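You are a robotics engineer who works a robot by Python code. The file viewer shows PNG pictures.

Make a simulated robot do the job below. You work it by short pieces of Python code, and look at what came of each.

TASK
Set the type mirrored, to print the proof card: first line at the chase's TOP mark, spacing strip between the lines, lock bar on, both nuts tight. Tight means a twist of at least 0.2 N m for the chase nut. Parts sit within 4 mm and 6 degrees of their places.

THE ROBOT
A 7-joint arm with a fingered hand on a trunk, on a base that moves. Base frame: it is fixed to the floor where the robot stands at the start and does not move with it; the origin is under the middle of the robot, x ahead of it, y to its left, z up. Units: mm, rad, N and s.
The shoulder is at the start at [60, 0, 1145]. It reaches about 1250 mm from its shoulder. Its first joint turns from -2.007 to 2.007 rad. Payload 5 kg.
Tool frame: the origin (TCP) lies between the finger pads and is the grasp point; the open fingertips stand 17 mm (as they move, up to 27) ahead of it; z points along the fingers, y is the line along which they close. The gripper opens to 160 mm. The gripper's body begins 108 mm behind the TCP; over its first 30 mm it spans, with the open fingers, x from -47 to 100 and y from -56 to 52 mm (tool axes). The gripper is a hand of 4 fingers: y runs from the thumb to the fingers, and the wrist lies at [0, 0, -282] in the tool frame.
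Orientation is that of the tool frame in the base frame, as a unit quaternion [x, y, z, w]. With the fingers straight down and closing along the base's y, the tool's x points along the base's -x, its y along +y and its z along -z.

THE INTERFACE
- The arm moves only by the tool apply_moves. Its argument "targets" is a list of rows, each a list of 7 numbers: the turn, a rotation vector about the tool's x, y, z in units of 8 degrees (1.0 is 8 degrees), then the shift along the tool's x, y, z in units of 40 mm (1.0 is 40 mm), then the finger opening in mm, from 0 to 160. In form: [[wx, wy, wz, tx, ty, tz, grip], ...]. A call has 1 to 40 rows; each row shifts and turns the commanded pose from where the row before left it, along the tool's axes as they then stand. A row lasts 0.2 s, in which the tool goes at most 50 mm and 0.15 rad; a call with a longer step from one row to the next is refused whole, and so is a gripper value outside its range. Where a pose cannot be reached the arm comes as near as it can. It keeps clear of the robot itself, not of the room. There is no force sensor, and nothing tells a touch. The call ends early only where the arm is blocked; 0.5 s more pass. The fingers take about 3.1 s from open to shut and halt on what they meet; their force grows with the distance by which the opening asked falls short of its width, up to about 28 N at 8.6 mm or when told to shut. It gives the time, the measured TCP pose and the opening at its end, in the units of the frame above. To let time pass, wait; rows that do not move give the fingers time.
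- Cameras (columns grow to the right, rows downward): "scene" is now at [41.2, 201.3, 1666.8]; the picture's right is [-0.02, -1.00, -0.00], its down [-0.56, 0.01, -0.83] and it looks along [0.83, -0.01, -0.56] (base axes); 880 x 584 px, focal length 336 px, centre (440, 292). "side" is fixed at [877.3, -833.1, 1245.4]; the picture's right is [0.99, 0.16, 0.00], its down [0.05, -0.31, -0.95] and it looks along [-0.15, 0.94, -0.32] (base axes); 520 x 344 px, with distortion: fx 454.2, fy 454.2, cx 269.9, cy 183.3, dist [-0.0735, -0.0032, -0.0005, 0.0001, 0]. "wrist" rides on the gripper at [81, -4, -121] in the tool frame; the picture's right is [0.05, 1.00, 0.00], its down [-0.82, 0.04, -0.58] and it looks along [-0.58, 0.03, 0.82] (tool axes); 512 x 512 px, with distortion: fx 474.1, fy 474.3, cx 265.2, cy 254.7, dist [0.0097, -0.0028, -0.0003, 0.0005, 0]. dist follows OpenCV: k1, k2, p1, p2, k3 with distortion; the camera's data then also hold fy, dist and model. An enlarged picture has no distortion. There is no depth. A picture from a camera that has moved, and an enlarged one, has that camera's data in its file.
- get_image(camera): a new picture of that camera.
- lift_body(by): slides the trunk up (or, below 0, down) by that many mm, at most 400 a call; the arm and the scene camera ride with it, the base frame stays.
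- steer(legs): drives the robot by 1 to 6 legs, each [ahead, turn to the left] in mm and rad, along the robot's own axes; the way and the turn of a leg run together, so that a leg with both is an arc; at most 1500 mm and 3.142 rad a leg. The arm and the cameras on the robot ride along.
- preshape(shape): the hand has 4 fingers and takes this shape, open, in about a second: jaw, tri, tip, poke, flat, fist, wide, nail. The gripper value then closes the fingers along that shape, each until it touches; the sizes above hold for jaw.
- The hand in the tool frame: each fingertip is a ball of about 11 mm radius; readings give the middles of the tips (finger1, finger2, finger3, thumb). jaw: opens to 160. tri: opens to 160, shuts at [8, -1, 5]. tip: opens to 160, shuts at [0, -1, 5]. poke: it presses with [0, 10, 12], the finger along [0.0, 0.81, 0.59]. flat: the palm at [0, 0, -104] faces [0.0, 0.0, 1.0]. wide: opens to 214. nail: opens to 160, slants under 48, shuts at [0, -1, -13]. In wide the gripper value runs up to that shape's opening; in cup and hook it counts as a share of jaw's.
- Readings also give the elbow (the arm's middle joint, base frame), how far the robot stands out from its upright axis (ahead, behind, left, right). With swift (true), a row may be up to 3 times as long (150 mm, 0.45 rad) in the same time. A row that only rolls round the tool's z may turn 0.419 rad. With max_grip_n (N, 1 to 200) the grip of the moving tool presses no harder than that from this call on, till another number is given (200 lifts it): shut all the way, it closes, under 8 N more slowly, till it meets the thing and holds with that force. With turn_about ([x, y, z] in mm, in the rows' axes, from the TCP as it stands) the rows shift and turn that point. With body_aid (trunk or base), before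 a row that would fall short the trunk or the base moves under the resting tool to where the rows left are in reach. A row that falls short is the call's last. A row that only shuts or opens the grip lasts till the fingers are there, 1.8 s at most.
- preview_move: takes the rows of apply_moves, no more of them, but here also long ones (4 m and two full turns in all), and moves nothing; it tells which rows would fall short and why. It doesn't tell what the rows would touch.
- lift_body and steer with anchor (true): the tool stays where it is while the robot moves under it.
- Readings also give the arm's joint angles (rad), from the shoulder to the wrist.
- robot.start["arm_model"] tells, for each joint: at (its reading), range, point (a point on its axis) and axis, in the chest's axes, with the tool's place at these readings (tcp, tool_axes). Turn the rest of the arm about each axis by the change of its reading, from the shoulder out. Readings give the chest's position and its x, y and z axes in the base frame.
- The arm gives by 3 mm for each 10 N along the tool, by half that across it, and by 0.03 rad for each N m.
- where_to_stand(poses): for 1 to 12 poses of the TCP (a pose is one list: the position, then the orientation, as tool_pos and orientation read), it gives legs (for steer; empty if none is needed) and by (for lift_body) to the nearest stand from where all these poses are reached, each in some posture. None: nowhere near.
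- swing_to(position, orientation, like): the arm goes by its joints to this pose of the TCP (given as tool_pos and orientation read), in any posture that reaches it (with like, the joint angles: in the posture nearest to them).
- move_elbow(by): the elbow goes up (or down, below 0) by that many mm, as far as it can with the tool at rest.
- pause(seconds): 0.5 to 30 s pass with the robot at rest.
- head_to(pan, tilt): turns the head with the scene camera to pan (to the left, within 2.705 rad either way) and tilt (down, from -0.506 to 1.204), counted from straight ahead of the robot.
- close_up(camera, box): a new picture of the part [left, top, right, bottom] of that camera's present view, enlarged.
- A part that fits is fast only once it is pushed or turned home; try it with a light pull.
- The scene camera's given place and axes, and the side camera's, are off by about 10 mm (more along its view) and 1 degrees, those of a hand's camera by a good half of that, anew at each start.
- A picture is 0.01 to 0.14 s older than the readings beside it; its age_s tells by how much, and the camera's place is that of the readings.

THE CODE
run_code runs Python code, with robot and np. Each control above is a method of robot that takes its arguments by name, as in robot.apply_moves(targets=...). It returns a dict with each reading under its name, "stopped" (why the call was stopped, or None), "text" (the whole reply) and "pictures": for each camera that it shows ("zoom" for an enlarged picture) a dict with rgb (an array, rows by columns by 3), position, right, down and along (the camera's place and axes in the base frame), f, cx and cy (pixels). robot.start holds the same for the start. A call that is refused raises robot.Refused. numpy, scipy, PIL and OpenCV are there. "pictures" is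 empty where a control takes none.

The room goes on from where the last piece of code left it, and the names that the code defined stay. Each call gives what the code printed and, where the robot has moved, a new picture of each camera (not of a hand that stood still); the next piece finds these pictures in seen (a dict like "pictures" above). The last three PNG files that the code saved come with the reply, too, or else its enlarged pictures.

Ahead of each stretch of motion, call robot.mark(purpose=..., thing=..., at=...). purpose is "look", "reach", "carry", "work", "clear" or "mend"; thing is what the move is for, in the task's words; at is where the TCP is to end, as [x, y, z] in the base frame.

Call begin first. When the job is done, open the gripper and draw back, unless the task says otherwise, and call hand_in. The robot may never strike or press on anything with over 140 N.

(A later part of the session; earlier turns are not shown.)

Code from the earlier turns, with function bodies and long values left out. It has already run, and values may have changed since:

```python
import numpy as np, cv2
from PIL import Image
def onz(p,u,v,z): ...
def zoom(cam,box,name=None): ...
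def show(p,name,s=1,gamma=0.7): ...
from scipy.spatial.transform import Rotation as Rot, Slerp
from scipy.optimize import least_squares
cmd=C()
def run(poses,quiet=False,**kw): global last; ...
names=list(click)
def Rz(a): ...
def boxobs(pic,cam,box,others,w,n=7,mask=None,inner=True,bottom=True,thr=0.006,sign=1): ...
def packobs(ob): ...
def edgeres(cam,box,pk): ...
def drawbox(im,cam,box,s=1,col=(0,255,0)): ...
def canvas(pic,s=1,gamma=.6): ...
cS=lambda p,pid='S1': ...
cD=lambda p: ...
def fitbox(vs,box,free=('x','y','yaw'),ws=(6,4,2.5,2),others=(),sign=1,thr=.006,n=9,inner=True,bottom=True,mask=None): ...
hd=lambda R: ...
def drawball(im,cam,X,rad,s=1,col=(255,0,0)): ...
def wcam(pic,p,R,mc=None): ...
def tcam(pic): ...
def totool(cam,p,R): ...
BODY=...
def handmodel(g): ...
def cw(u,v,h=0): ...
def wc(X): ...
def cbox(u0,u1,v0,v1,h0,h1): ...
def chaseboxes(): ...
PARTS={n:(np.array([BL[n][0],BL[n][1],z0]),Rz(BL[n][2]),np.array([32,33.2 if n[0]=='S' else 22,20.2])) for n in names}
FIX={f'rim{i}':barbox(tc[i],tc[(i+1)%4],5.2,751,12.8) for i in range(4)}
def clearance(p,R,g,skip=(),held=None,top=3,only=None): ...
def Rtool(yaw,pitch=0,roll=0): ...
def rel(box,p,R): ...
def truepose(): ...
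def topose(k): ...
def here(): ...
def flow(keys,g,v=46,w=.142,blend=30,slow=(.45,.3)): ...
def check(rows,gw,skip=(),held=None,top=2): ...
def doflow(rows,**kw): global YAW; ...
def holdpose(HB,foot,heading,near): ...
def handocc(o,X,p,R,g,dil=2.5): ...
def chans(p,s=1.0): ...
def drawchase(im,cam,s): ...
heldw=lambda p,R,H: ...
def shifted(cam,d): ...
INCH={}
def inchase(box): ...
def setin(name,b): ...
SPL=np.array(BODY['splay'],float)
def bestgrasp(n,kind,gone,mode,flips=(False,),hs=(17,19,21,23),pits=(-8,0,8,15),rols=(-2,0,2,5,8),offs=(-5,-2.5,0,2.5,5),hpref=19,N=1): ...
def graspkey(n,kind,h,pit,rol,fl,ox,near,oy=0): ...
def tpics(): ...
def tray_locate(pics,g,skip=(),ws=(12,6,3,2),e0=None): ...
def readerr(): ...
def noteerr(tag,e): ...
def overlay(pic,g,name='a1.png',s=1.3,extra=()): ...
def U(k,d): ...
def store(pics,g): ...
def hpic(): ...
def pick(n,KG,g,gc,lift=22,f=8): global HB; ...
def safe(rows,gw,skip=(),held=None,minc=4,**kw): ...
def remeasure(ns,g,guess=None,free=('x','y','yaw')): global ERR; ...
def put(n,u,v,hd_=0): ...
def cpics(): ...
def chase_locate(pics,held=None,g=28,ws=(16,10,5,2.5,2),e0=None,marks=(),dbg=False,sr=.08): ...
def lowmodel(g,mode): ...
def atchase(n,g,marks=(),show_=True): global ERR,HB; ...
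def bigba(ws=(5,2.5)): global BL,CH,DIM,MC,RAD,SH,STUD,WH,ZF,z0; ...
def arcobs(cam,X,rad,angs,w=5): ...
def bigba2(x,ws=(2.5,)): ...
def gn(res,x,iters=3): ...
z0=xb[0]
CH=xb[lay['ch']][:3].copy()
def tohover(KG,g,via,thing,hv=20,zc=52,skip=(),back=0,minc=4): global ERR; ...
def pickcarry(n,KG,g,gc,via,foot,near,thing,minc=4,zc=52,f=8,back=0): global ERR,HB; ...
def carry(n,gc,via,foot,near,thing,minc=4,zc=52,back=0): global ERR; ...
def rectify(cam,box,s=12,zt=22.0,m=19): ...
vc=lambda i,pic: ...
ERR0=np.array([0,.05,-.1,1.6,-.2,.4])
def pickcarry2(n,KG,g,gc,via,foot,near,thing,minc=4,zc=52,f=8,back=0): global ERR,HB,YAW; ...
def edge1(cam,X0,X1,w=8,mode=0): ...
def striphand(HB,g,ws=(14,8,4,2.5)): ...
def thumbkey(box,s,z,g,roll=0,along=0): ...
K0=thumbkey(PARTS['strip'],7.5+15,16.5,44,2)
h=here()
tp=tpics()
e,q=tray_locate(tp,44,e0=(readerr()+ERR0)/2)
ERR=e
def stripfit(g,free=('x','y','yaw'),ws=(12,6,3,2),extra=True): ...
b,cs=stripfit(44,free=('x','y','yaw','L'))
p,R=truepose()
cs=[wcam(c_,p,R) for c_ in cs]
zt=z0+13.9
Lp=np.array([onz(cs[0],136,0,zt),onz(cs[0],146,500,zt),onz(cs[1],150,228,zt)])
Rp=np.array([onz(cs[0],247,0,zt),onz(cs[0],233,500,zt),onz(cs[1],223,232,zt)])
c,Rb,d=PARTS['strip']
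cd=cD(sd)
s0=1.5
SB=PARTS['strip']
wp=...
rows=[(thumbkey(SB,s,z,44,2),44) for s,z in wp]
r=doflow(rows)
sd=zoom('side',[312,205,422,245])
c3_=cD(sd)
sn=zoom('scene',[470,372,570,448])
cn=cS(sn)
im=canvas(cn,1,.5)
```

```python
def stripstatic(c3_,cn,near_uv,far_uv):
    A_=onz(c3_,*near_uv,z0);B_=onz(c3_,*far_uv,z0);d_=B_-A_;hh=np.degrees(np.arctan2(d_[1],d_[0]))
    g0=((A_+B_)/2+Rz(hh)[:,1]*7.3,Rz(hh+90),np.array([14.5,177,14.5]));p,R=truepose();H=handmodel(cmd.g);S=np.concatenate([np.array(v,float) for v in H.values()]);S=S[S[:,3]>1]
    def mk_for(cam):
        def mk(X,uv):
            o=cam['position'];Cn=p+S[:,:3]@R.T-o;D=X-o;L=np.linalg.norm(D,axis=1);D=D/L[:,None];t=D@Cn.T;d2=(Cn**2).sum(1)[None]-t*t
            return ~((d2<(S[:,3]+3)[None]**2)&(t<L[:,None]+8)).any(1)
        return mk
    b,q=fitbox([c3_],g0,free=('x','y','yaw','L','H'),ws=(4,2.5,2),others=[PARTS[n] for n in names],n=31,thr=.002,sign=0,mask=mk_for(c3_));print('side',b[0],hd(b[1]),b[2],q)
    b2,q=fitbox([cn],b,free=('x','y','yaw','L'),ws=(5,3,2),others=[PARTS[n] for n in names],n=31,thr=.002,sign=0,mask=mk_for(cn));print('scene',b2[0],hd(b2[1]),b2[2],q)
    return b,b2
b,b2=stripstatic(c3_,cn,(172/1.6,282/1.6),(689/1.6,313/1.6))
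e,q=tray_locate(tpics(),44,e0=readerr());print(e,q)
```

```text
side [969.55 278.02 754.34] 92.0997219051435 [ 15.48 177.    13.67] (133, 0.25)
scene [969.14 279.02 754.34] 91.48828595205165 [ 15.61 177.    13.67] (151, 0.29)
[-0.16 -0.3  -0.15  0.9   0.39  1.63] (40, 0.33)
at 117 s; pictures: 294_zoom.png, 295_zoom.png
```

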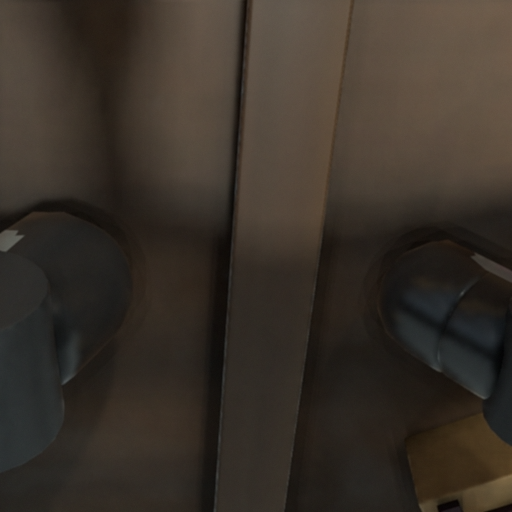

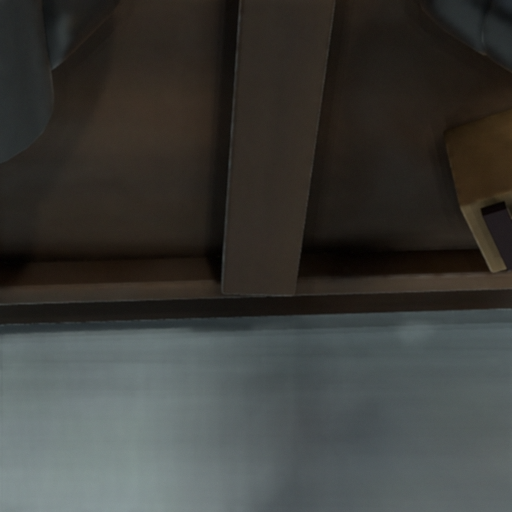

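```python
ERR=np.array([-.1,-.25,-.15,.9,-.2,1.4]);SB=PARTS['strip']=(b2[0],b2[1],np.array([15.5,177,13.75]));s0=7.75;Hs=13.75
def rollpath(dl,th=25):
    out=[]
    for ph in (0,0,14,27,40,52,64):
        f=np.radians(ph);e=np.array([Hs*np.sin(f),Hs*np.cos(f)]);rr=13-dl*(1 if ph<45 else .7)
        if ph<=th: c=e+rr*np.array([np.sin(np.radians(th)),np.cos(np.radians(th))])
        else: c=e+13*np.radians(ph-th)*.8*np.array([-np.cos(f),np.sin(f)])+rr*np.array([np.sin(f),np.cos(f)])
        out.append((s0+c[0],max(c[1],17)))
    return out
rp_=rollpath(3.2);print(np.round(rp_,1).tolist())
wp=[(s0+20,24),(s0+12,29),(s0+5,29),(s0+4.2,26)]+rp_+[(s0+25,17.2),(s0+30,17.2)]
rows=[(thumbkey(SB,s,z,44,2),44) for s,z in wp]
r=doflow(rows);print(r['fingertips'])
sd=zoom('side',[312,205,422,245]);c3_=cD(sd);chans(sd);c3_['_c']=sd['_c'];show(sd,'a2.png',1.6,.5)
sn=zoom('scene',[470,372,570,448]);cn=cS(sn);chans(sn);cn['_c']=sn['_c'];im=canvas(cn,1,.5);drawbox(im,cn,SB,1);Image.fromarray(im[100:500,200:650]).save('a1.png')
```

```text
[[11.9, 22.6], [11.9, 22.6], [15.2, 22.2], [18.1, 21.1], [20.8, 19.8], [24.0, 19.0], [26.7, 17.1]]
t 119.6 pos [970.9, 277.2, 777.9] dp [2.59 0.89 2.54] dr [-0.04 -0.17  0.2 ] grip 44.3 q [0.286, 0.859, 0.286, 1.822, -0.372, 0.515, -1.257] stopped None
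[[29.4, 125.2, -15.1], [0.3, 32.1, 5.6], [-30.0, 121.7, -13.4], [0.2, -34.5, 4.5]]
at 120 s; pictures: scene, wrist, side, a2.png, a1.png
```

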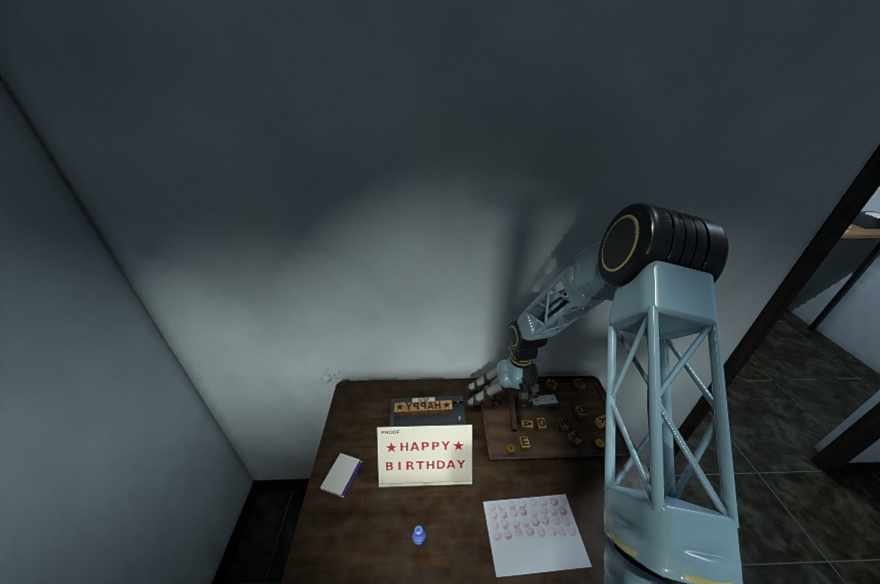

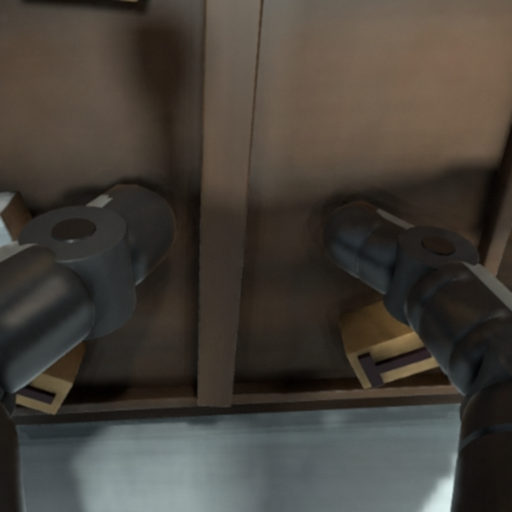

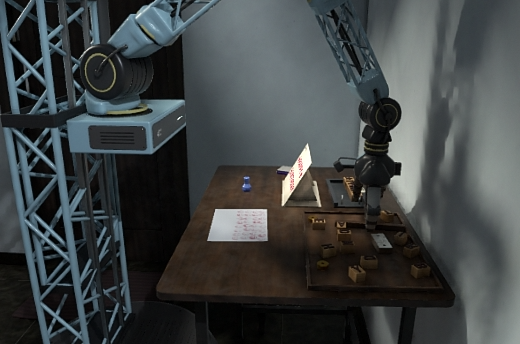

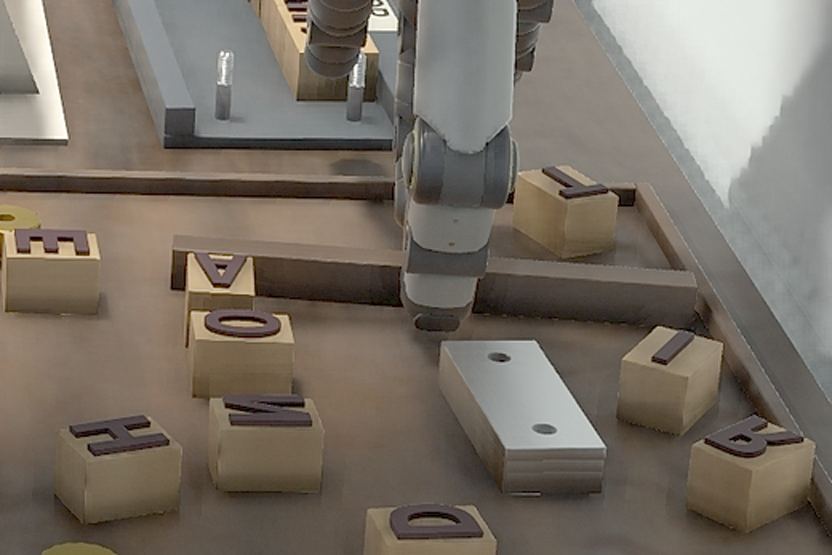

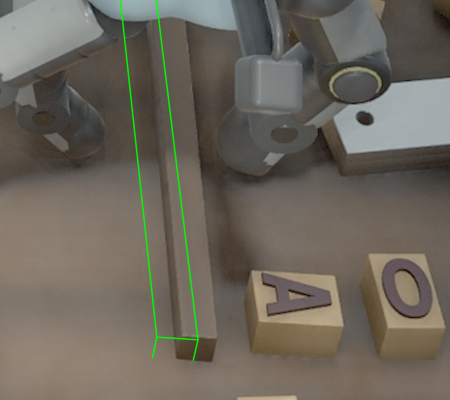

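```python
b,b2=stripstatic(c3_,cn,(172/1.6,289/1.6),(693/1.6,330/1.6))
tp=tpics()+[zoom('wrist',[0,160,270,430])];e,q=tray_locate(tp,44,e0=(readerr()+ERR)/2);print(e,q)
ERR=e;p,R=truepose();cs=[wcam(c_,p,R) for c_ in tp];zt=z0+15.4
c,Rb,d=b2
im=canvas(cs[0],1.2,.5);drawbox(im,cs[0],b2,1.2);im2=canvas(cs[1],1.2,.5);drawbox(im2,cs[1],b2,1.2);drawbox(im2,cs[1],PARTS['T'],1.2);Image.fromarray(np.hstack([im,im2])).save('a1.png')
```

```text
side [969.52 267.79 754.34] 90.4020255351585 [ 13.57 177.    15.73] (197, 0.18)
scene [969.24 268.46 754.34] 89.69735558629303 [ 13.77 177.    15.73] (138, 0.47)
[ 0.05 -0.18 -0.03  0.87  1.12  2.3 ] (57, 0.31)
at 120 s; pictures: a1.png
```

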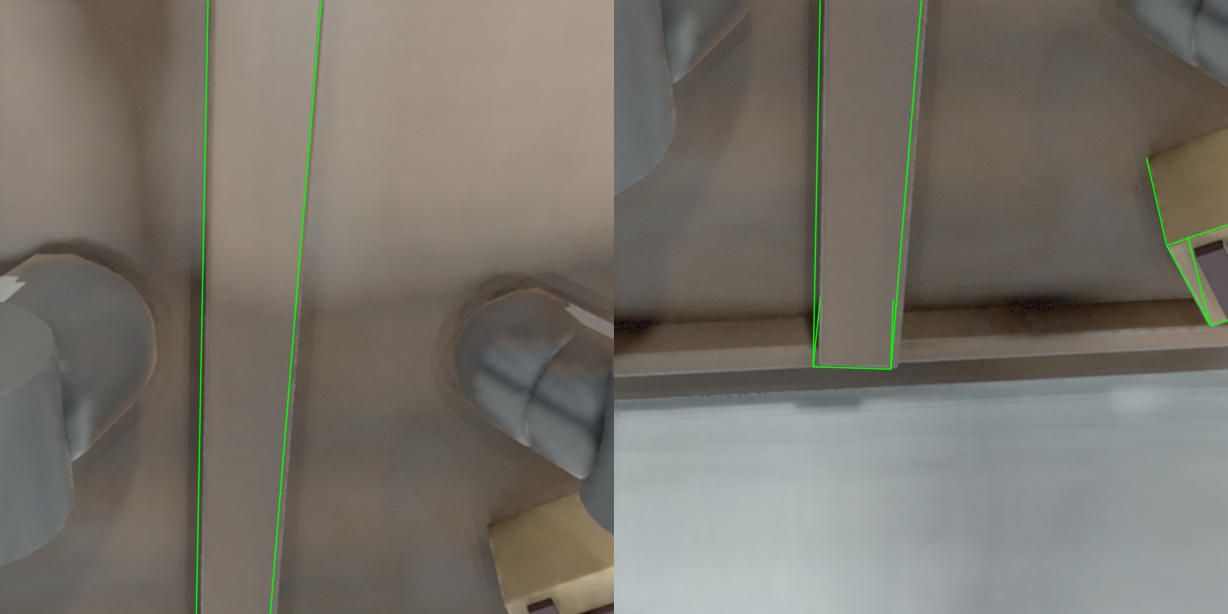

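```python
PARTS['strip']=(b2[0]+[0,.2,0],Rz(90.15),np.array([13.8,177.,15.6]));ERR[5]=2.0
KG=graspkey('strip','b',15.3,0,1.5,False,0,90);print(KG,here(),clearance(*topose(KG),21,skip=['strip','table'],only=lowmodel(21,'mid'),top=3))
HB=(*rel(PARTS['strip'],*topose(KG)),PARTS['strip'][2]);h=here()
rows=[(h+(KG-h)*.5,34),(KG,24),(KG,20),(KG,20),(KG,6)]
r=doflow(rows,max_grip_n=7);print(r['fingertips'])
rows=[(U(KG,z)-[z*.08,0,0,0,0,0],6) for z in (3,8,16,25,30)]
robot.mark(purpose='carry',thing='spacing strip',at=[float(v) for v in cw(-65,-89,35)])
r=doflow(rows);print(r['fingertips'])
sd=zoom('side',[312,195,422,245]);c3_=cD(sd);im=canvas(c3_,1.8,.5);drawbox(im,c3_,heldw(*truepose(),HB),1.8);Image.fromarray(im).save('a1.png')
```

```text
[969.24 268.53 774.63  90.15  -0.     1.5 ] [969.18 277.43 777.36  91.61  -0.06   2.15] [(0.6, 'thumb', 'tray'), (4.0, 'thumb', 'table'), (7.5, 'mid', 'rim2')]
t 122.5 pos [969.9, 269.5, 773.1] dp [1.53 2.09 0.47] dr [ 0.15 -0.07 -0.06] grip 11.5 q [0.283, 0.86, 0.271, 1.824, -0.37, 0.506, -1.237] stopped None
[[30.1, 111.0, -4.2], [0.5, 14.5, 6.0], [-30.6, 110.6, -4.3], [-0.4, -18.0, 3.6]]
t 123.8 pos [967.3, 267.1, 801.9] dp [ 1.33 -0.31 -0.73] dr [ 0.15 -0.07 -0.06] grip 11.5 q [0.298, 0.813, 0.29, 1.84, -0.358, 0.539, -1.248] stopped None
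[[29.1, 95.1, 3.3], [0.5, 14.5, 6.0], [-29.9, 95.0, 4.1], [-0.4, -18.0, 3.6]]
at 124 s; pictures: scene, wrist, side, a1.png
```

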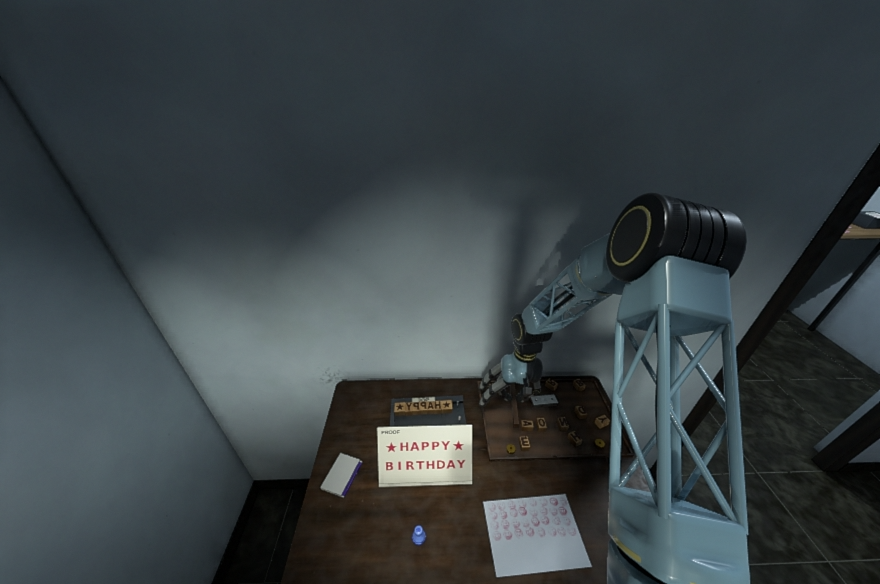

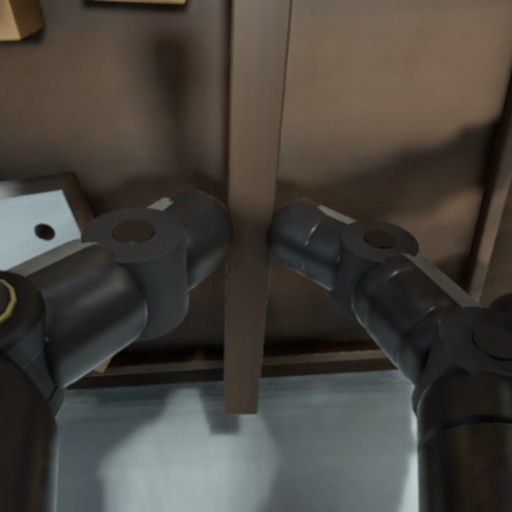

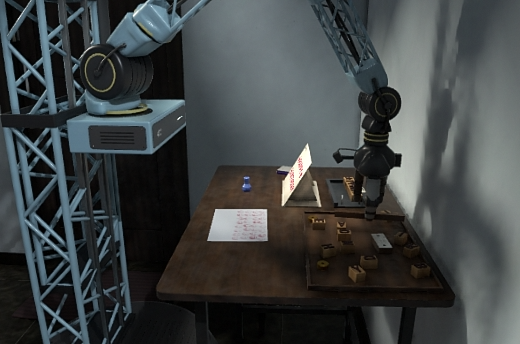

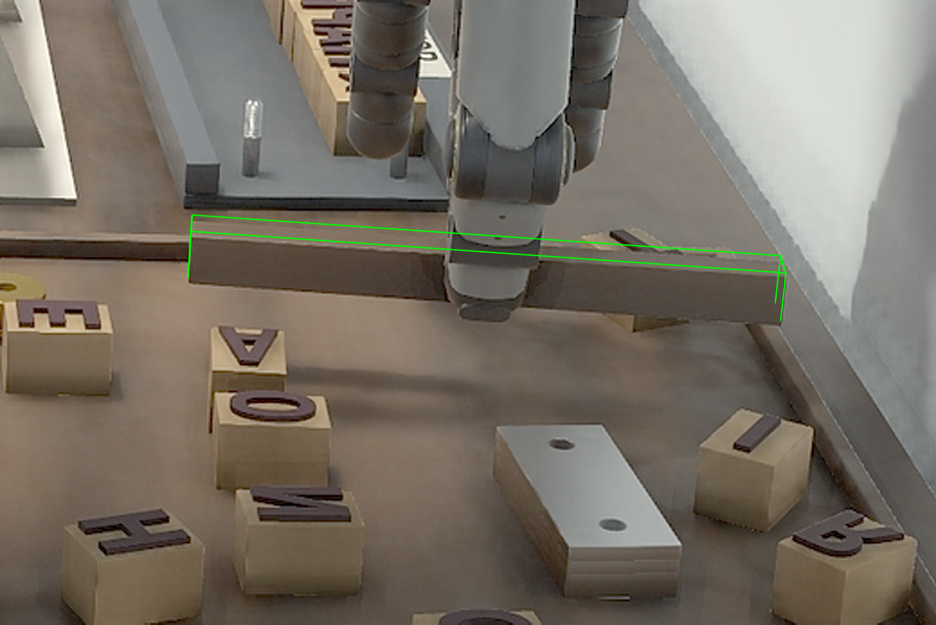

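```python
ERR=ERR0.copy();kp=holdpose(HB,cw(-65.5,-91.5,26),CH[2],9);h=here();BODY.pop('splay')
try: r=safe(flow([U(h,22)-[10,0,0,0,0,0],[935,410,826,40,0,1.5],U(kp,24),kp],6,v=40,w=.12),11,['strip'],HB)
finally: BODY['splay']=SPL
cp=cpics();e,q=chase_locate(cp,HB,11,e0=(readerr()+ERR0)/2);ERR=e;print(e,q,readerr())
def striphand(HB,g,ws=(12,6,3,2.5)):
    pics=[zoom('wrist',b) for b in ([126,0,386,260],[126,252,386,512])];cs=[]
    for pic in pics: chans(pic);cs.append(tcam(pic))
    sd=zoom('side',[305,150,392,208]);chans(sd);p,R=truepose();cs.append(totool(shifted(cD(sd),DSIDE),p,R))
    c,R,d=HB;top=c+R@[0,0,d[2]];x=np.zeros(6)
    def mkb(x):
        Rn=Rot.from_rotvec(np.radians(x[:3])).as_matrix()@R;return (top+x[3:]-Rn@[0,0,d[2]],Rn,d)
    for w in ws:
        PK=[(cam,packobs(ob)) for cam in cs[:2] for ob in [boxobs(cam,cam,mkb(x),[],w,n=31,mask=lambda X,uv:~handocc(cam['position'],X,np.zeros(3),np.eye(3),g,dil=1.5),thr=.003,sign=3,inner=False)] if len(ob)>2]
        s=least_squares(lambda x:np.concatenate([edgeres(cam,mkb(x),pk) for cam,pk in PK]+[x*[1,1,.3,1,.5,1.5]]),x,loss='soft_l1',f_scale=.7);x=s.x
    ims=[]
    for cam in cs[:2]: im=canvas(cam,1,.5);drawbox(im,cam,mkb(x),1);ims.append(im)
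    Image.fromarray(np.hstack(ims)).save('a1.png');im=canvas(cs[2],1.6,.5);drawbox(im,cs[2],mkb(x),1.6);drawchase(im,shifted(cD(sd),DSIDE),1.6);Image.fromarray(im).save('a2.png')
    return mkb(x),x,(len(s.fun),round(float(np.median(np.abs(s.fun))),2))
DSIDE=np.zeros(3);HBn,x_,q=striphand(HB,11);print(x_,q,inchase(heldw(*truepose(),HBn)))
```

```text
clear [(8.5, 'thumb', 'cardprop', 15), (11.6, 'held', 'stud2', 15), (14.4, 'held', 'cLEFT', 15), (14.9, 'thumb', 'cNEAR', 15)] 15 every row is in reach
t 127.3 pos [878.9, 533.5, 802.5] dp [0.86 0.6  1.04] dr [-0.12 -0.09  0.3 ] grip 11.5 q [-0.473, 0.768, -0.117, 1.904, 0.161, 0.452, 0.188] stopped None
[-0.08 -0.12  0.21 -0.08  2.06  2.97] (49, 0.19) [-0.12 -0.09  0.3   0.86  0.6   1.04]
[ 1.17 -0.06 -0.06 -0.33 -0.19 -0.66] (86, 0.3) [-67.26 -89.39  29.23   0.37  -1.01  -0.18]
at 127 s; pictures: scene, wrist, side, a1.png, a2.png
```

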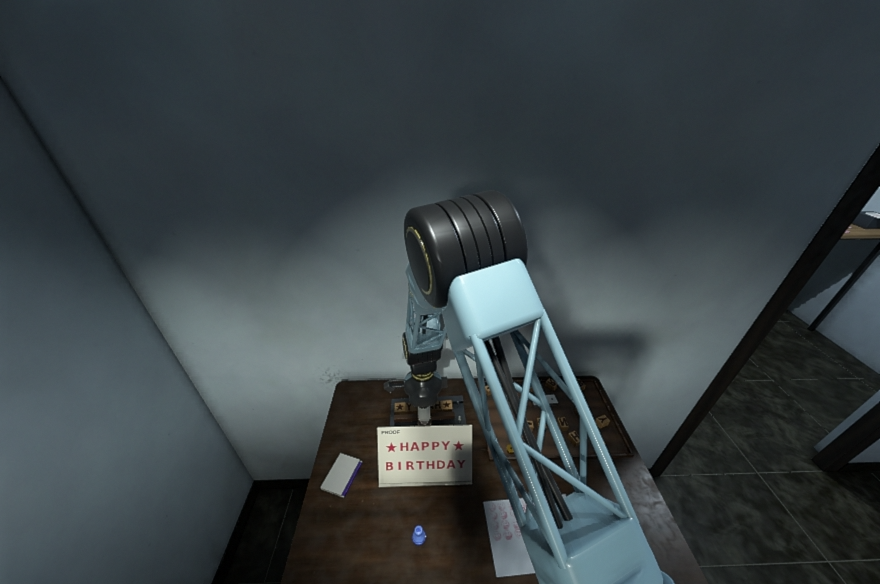

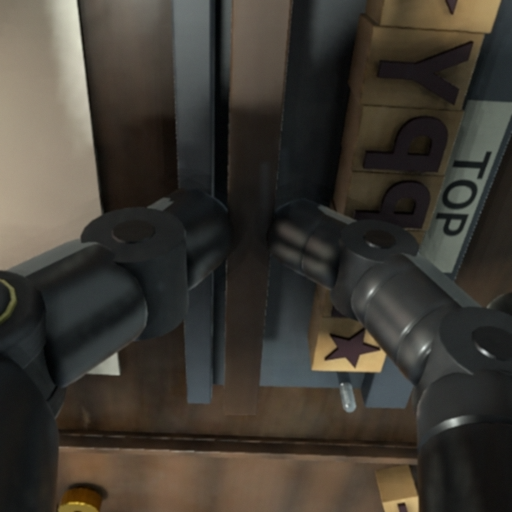

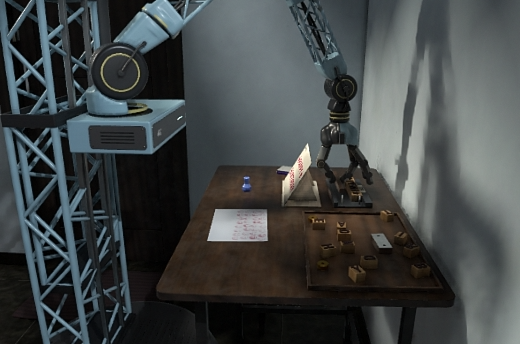

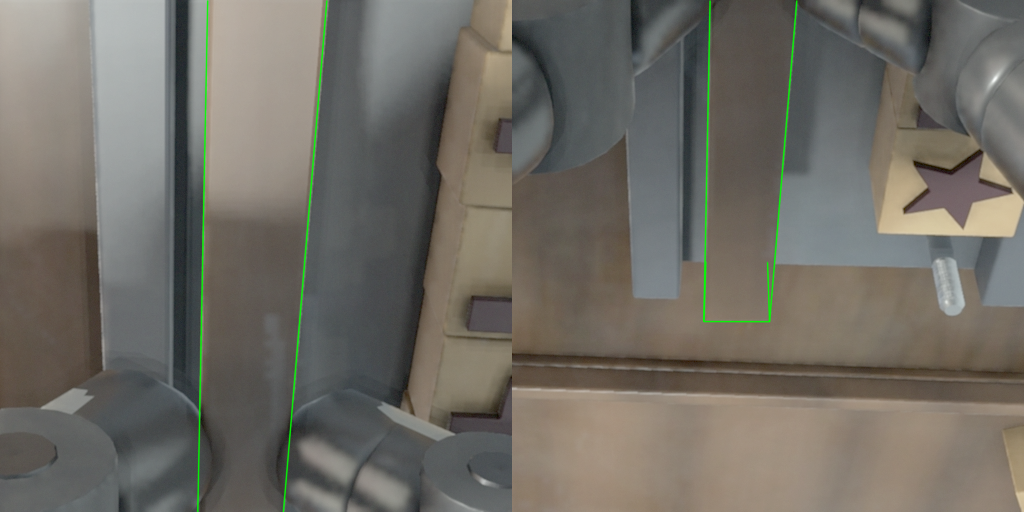

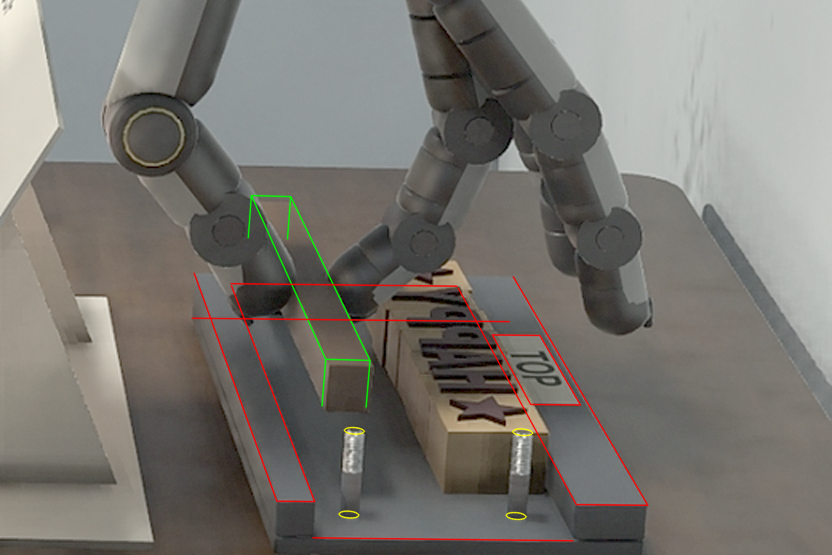

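```python
HB=(HBn[0],HB[1]@Rz(0),HB[2]) if 0 else HBn
ERR[5]=2.0;ERR[4]=1.4
def lowest(HB,u,v,name,g,near,margin=.6,h0=.3,heading=0,skip=()):
    for h in np.arange(h0,20,.2):
        k=holdpose(HB,cw(u,v,h),CH[2]+heading,near)
        c=min(clearance(*topose(k),gg,skip=[name,'WALL',*skip],top=1)[0] for gg in g)
        if c[0]>=margin: return k,h,c
k,h,c=lowest(HB,-65.5,-90.6,'strip',(9,17),9,margin=.5);print(k,h,clearance(*topose(k),17,skip=['strip'],top=4))
r=doflow(flow([k],6,v=8,slow=(.7,.4)))
cp=cpics();e,q=chase_locate(cp,HB,11,e0=(readerr()+ERR)/2,marks=['P1','P2','Y2','S1']);ERR=e;print(e,q,readerr())
DSIDE=np.array([-.7,0,-.4]);HBn,x_,q=striphand(HB,11);print(x_,q,inchase(heldw(*truepose(),HBn)))
```

```text
[879.57 533.93 788.1    9.2   -0.07   2.67] 12.900000000000002 [(0.6, 'thumb', 'cNEAR'), (3.6, 'finger', 'P1'), (5.1, 'thumb', 'cardprop'), (5.9, 'finger', 'A1')]
t 128.4 pos [881.7, 533.4, 786.3] dp [2.05 0.87 0.2 ] dr [-0.14  0.18  0.03] grip 11.6 q [-0.466, 0.792, -0.112, 1.906, 0.168, 0.412, 0.19] stopped None
[-0.31  0.21  0.01  1.46  0.54  0.53] (91, 0.57) [-0.14  0.18  0.03  2.05  0.87  0.2 ]
[-2.13  0.2   0.02  0.89  0.04 -0.79] (88, 0.41) [-63.65 -90.81  12.23  -0.22   1.76   0.03]
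at 128 s; pictures: scene, wrist, side, a1.png, a2.png
```

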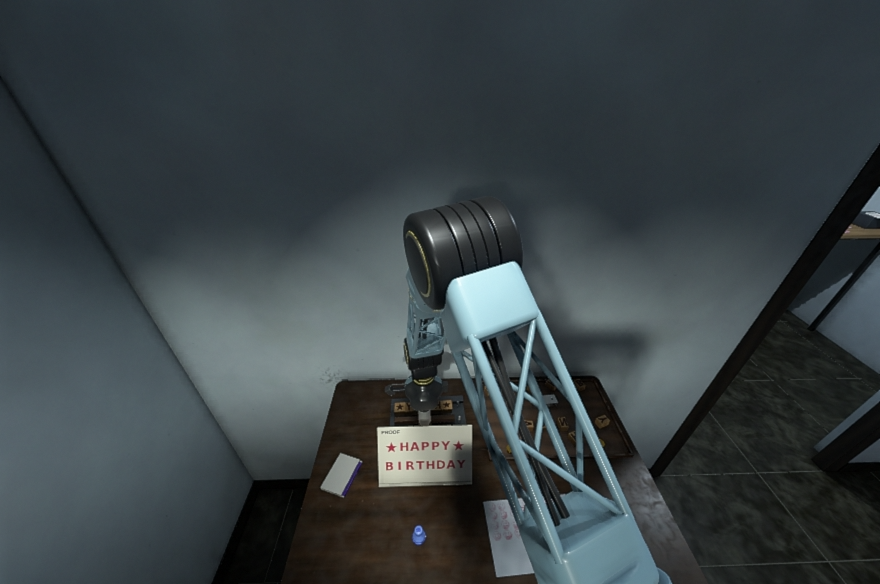

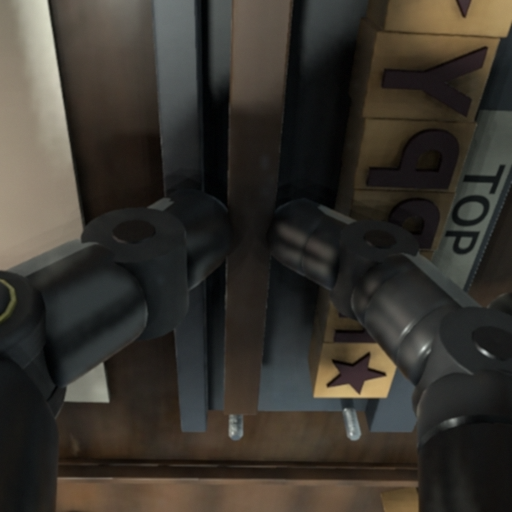

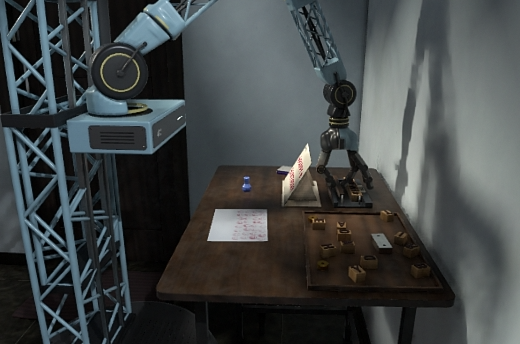

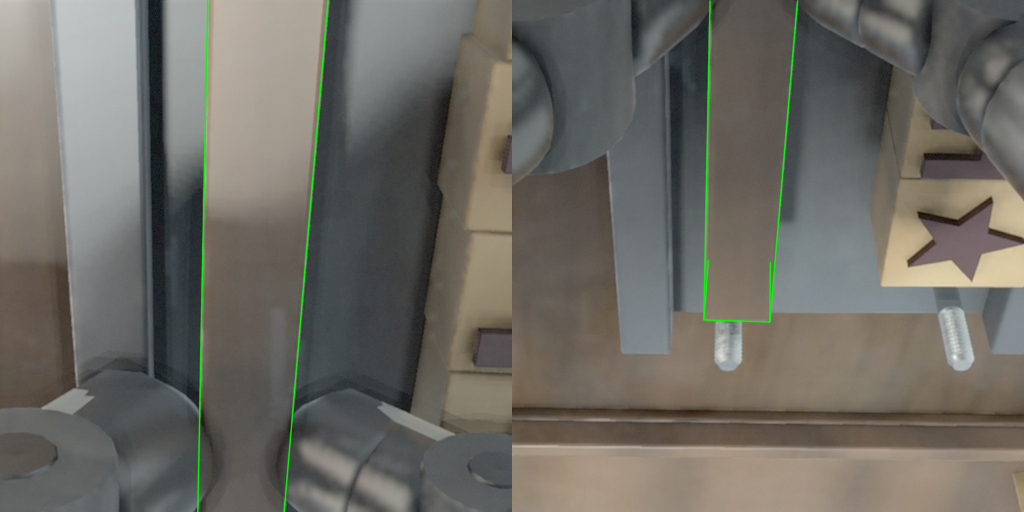

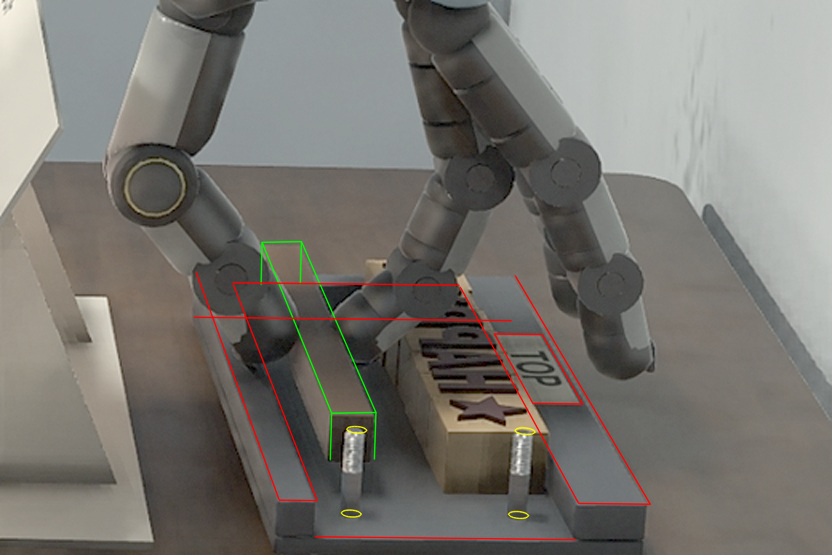

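```python
robot.mark(purpose='work',thing='spacing strip',at=[float(v) for v in cw(-25,-89,25)])
r=run([(cmd.p,cmd.R,18)]);print(r['fingertips'])
put('strip',-64,-90.8)
cp=cpics();e,q=chase_locate(cp,None,18,e0=(readerr()+ERR)/2,marks=['P1','P2','Y2','S1']);ERR=e;print(e,q,readerr())
def stripin(g,free=('x','y','yaw'),ws=(12,6,3,2)):
    p,R=truepose();sp=[zoom('wrist',b) for b in ([106,0,376,270],[106,242,376,512])];cs=[]
    for pic in sp: chans(pic);cs.append(wcam(pic,p,R))
    b,q=fitbox(cs,PARTS['strip'],free=free,ws=ws,others=[PARTS[n] for n in INCH if n!='strip'],n=31,thr=.002,sign=3,bottom=False,inner=False,mask=lambda X,uv:~handocc(cs[0]['position'],X,p,R,g))
    ims=[]
    for cam in cs: im=canvas(cam,1,.5);drawbox(im,cam,b,1);ims.append(im)
    Image.fromarray(np.hstack(ims)).save('a1.png');print('strip',inchase(b),b[2],q)
    sd=zoom('side',[305,160,392,218]);cam=shifted(cD(sd),np.array([.6,0,.4]));im=canvas(cam,1.6,.5);drawbox(im,cam,b,1.6);drawchase(im,cam,1.6);Image.fromarray(im[100:500,150:700]).save('a2.png')
    return b
b=stripin(18)
```

```text
t 129.5 pos [881.7, 533.4, 786.3] dp [2.05 0.87 0.2 ] dr [-0.14  0.18  0.1 ] grip 18.9 q [-0.466, 0.792, -0.112, 1.906, 0.168, 0.41, 0.19] stopped None
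[[29.1, 95.1, 3.3], [0.6, 17.6, 6.4], [-29.9, 95.0, 4.1], [-0.3, -21.7, 3.0]]
[-0.31  0.25  0.05  1.63  0.3   0.37] (98, 0.56) [-0.14  0.18  0.1   2.05  0.87  0.2 ]
strip [-66.2  -91.59   0.    -0.03   0.     0.  ] [ 13.8 177.   15.6] (91, 0.37)
at 130 s; pictures: scene, wrist, side, a1.png, a2.png
```

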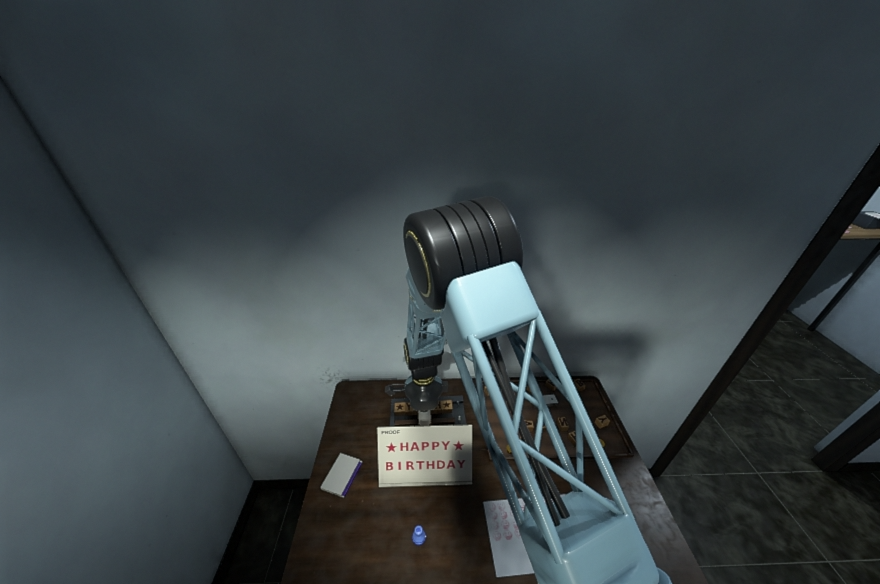

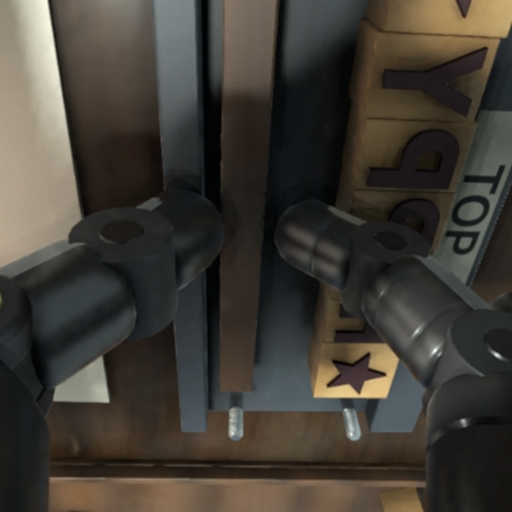

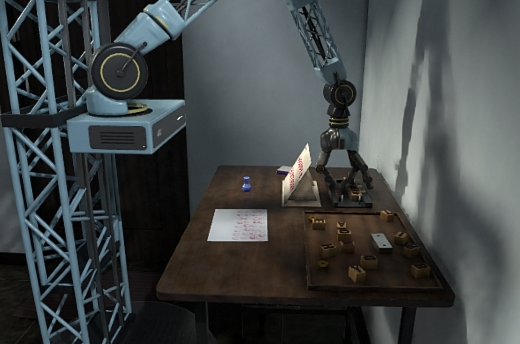

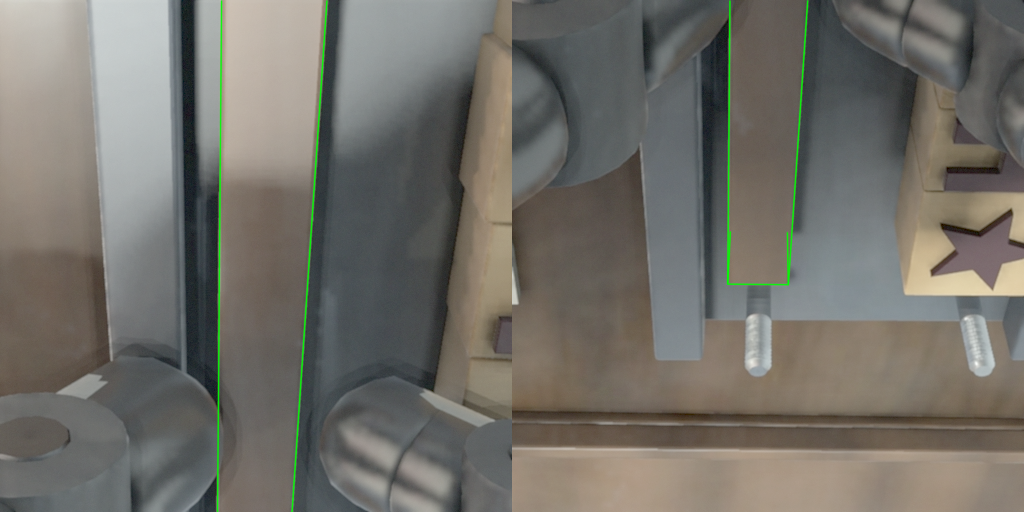

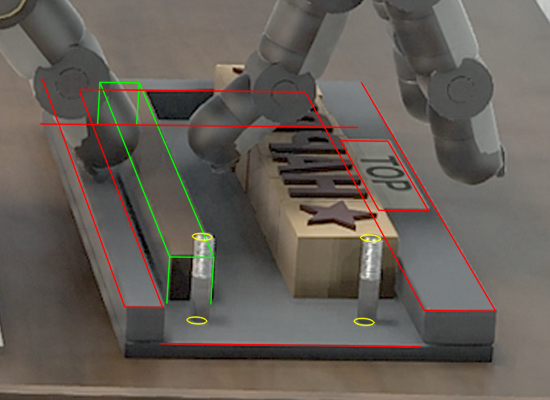

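```python
setin('strip',b)
def tkey(u,v,z,g,roll,yaw=None,pitch=0):
    yaw=CH[2] if yaw is None else yaw;R=Rtool(yaw,pitch,roll);return np.r_[cw(u,v,z)-R@[0,-13-g/2,4],yaw,pitch,roll]
FIXprop=FIX.pop('cardprop')
for vv in (-28,-160): FIX[f'rib{vv}']=cbox(-190,-135,vv-2,vv+2,-5,60)
pathU=[]
for u in (-86,-82,-78,-74,-70,-66,-62,-58):
    for z in np.arange(17.5,32,.25):
        c=clearance(*topose(tkey(u,-90,z,60,6)),60,skip=['strip','WALL'],top=2)
        if c[0][0]>=1: break
    pathU.append((u,z));print(u,z,c,clearance(*topose(tkey(u,-90,z,60,6)),60,skip=[n for n in list(PARTS)+list(chaseboxes())+['table']],top=2),'strip face at',round(u+np.sqrt(max(0,169-(z-15.6)**2)),1))
print(wc(truepose()[0]+truepose()[1]@[0,-22,4]))
```

```text
-86 28.0 [(1.0, 'thumb', 'cNEAR'), (1.3, 'finger', 'P1')] [(17.4, 'thumb', 'table'), (32.0, 'thumb', 'cardbase')] strip face at -82.1
-82 28.0 [(1.0, 'thumb', 'cNEAR'), (3.0, 'finger', 'P1')] [(17.4, 'thumb', 'table'), (32.2, 'splay', 'WALL')] strip face at -78.1
-78 26.75 [(1.0, 'thumb', 'cNEAR'), (3.8, 'finger', 'P1')] [(16.2, 'thumb', 'table'), (28.2, 'splay', 'WALL')] strip face at -71.3
-74 24.75 [(1.2, 'thumb', 'cNEAR'), (4.4, 'finger', 'P1')] [(14.2, 'thumb', 'table'), (24.2, 'splay', 'WALL')] strip face at -64.8
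-70 21.75 [(1.0, 'thumb', 'cNEAR'), (4.4, 'finger', 'cTOP')] [(11.2, 'thumb', 'table'), (20.2, 'splay', 'WALL')] strip face at -58.5
-66 18.5 [(1.1, 'finger', 'cTOP'), (2.4, 'thumb', 'cNEAR')] [(7.9, 'thumb', 'table'), (16.2, 'splay', 'WALL')] strip face at -53.3
-62 18.5 [(1.1, 'finger', 'cTOP'), (3.4, 'thumb', 'cFLOOR')] [(7.9, 'thumb', 'table'), (12.2, 'splay', 'WALL')] strip face at -49.3
-58 17.5 [(2.0, 'finger', 'cTOP'), (2.4, 'thumb', 'cFLOOR')] [(6.9, 'thumb', 'table'), (8.2, 'splay', 'WALL')] strip face at -45.1
[-85.82 -91.56  26.05]
at 130 s; pictures: none, as the robot has not moved
```

```python
G=56;RL=7.5
pl=[(-85,-91.5,31,18,5),(-80,-91.5,33,18,RL),(-79,-91.5,33.5,28,RL),(-80,-91.5,33.5,38,RL),(-81,-91.5,33,48,RL),(-84,-91.5,32,G,RL),(-85,-91.3,30,G,RL),(-83,-91.2,28,G,RL),
    (-78,-90.6,26.8,G,RL),(-74,-90,24.8,G,RL),(-70,-89.4,22,G,RL),(-66,-88.8,19,G,RL),(-62,-88.3,18,G,RL),(-59,-88,17.6,G,RL),(-57,-88,17.6,G,RL),(-57,-88,17.6,G,RL),(-61,-88,18.5,G,RL)]
rows=[(tkey(u,v,z,g,rl),g) for u,v,z,g,rl in pl]
print(sorted([(clearance(*topose(k),g,skip=['strip'],top=1)[0],i) for i,(k,g) in enumerate(rows)])[:4])
r=doflow(rows);print(r['fingertips'])
put('strip',-39,-89.5)
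for n in ('S2','Y2','P2','P1','A1','H2','S1'): o=inchase(PARTS[n]);put(n,-16.1,o[1])
cp=cpics();e,q=chase_locate(cp,None,G,e0=(readerr()+ERR)/2);ERR=e;print(e,q,readerr())
b=stripin(G)
```

```text
[((1.0, 'thumb', 'cNEAR'), 7), ((1.2, 'thumb', 'cNEAR'), 9), ((1.2, 'thumb', 'cNEAR'), 10), ((1.3, 'thumb', 'cNEAR'), 8)]
t 133.3 pos [923.5, 543.3, 789.0] dp [1.87 0.25 5.99] dr [-0.15  0.94 -0.09] grip 55.8 q [-0.473, 0.817, -0.131, 1.848, 0.159, 0.37, 0.197] stopped None
[[29.7, 123.9, -14.1], [-1.0, 37.9, 6.0], [-29.7, 121.6, -12.9], [-0.5, -39.9, 5.0]]
[-0.4   0.87 -0.16  1.7   1.17  6.15] (65, 0.36) [-0.15  0.94 -0.09  1.87  0.25  5.99]
strip [-38.63 -89.7    0.    -0.72   0.     0.  ] [ 13.8 177.   15.6] (23, 0.38)
at 133 s; pictures: scene, wrist, side, a1.png, a2.png
```

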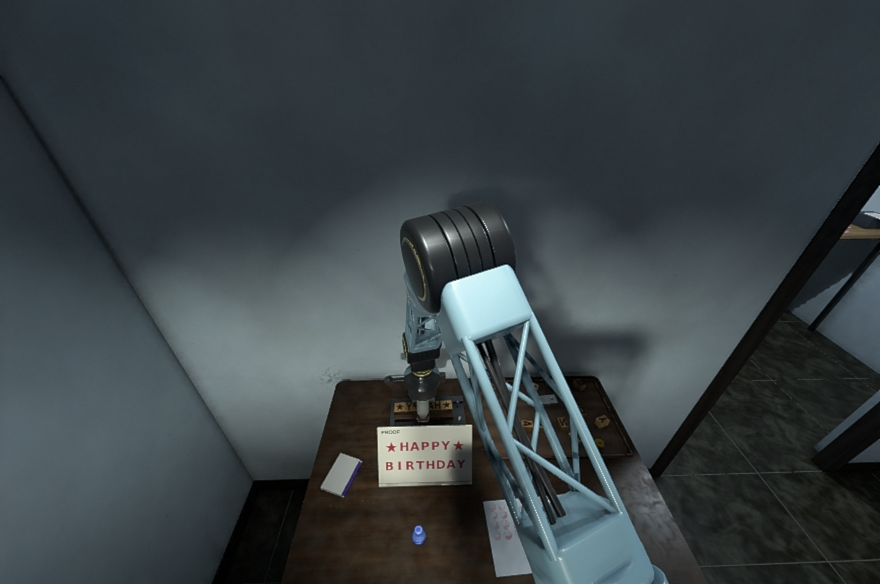

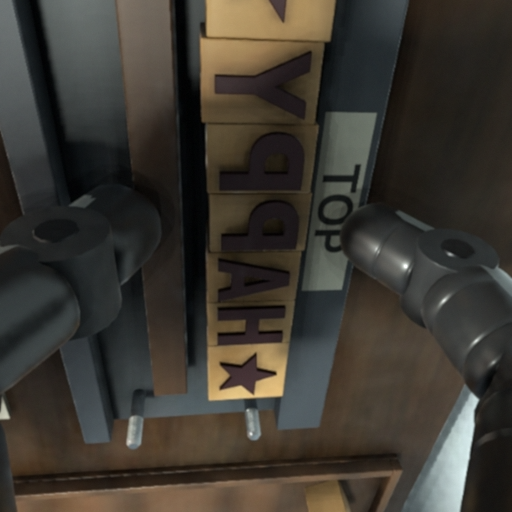

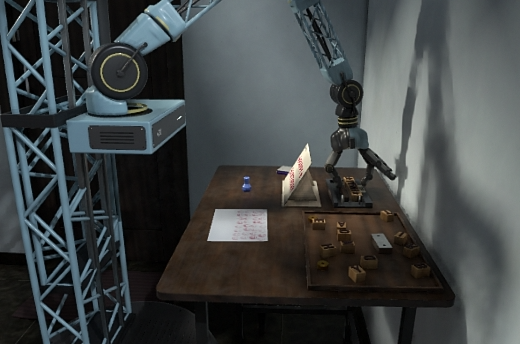

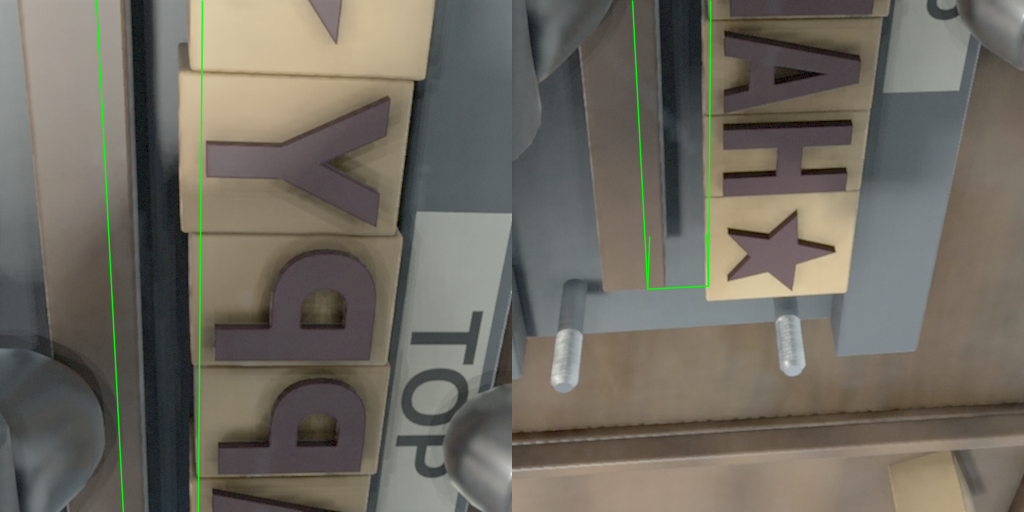

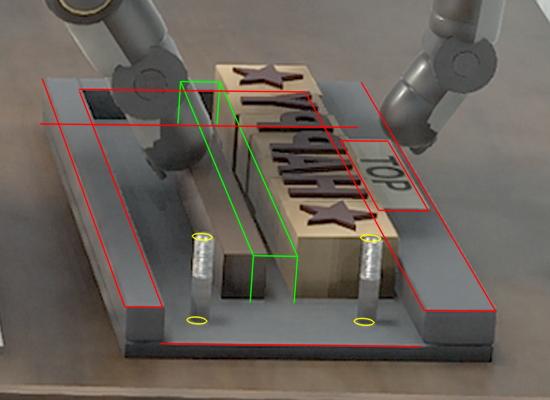

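```python
put('strip',-50,-89.7);ERR=np.array([-.15,.15,-.1,1.6,.6,.6])
robot.mark(purpose='mend',thing='spacing strip',at=[float(v) for v in tkey(-58,-89,17.5,G,RL)[:3]])
pl=[(-62,-88.5,26),(-65,-88.5,28),(-69.5,-88.5,27),(-69.7,-88.5,23.5),(-69.5,-88.5,22.2),(-67,-88.5,22.2),(-64,-88.5,22.4),(-62.5,-88.5,22.5),(-65.5,-88.5,22),(-66,-88.5,18.5),(-66,-88.5,17.8)]
rows=[(tkey(u,v,z,G,RL),G) for u,v,z in pl]
print(sorted([(clearance(*topose(k),g,skip=['strip'],top=1)[0],i) for i,(k,g) in enumerate(rows)])[:3])
r=doflow(rows)
put('strip',-44.5,-89.7)
cp=cpics();e,q=chase_locate(cp,None,G,e0=(readerr()+ERR)/2);ERR=e;print(e,q,readerr());print(wc(truepose()[0]+truepose()[1]@[0,-13-G/2,4]))
b=stripin(G,ws=(16,8,4,2))
```

```text
[((1.7, 'thumb', 'cNEAR'), 4), ((2.1, 'finger', 'cTOP'), 10), ((2.4, 'thumb', 'cNEAR'), 9)]
t 135.6 pos [918.7, 541.8, 783.0] dp [1.9  0.35 0.92] dr [-0.07 -0.15 -0.33] grip 56.4 q [-0.48, 0.817, -0.131, 1.871, 0.159, 0.332, 0.201] stopped None
[-0.25 -0.16 -0.35  2.18  1.57  0.97] (62, 0.34) [-0.07 -0.15 -0.33  1.9   0.35  0.92]
[-65.23 -87.49  17.97]
strip [-44.77 -89.92   0.    -2.05   0.     0.  ] [ 13.8 177.   15.6] (91, 0.25)
at 136 s; pictures: scene, wrist, side, a1.png, a2.png
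```

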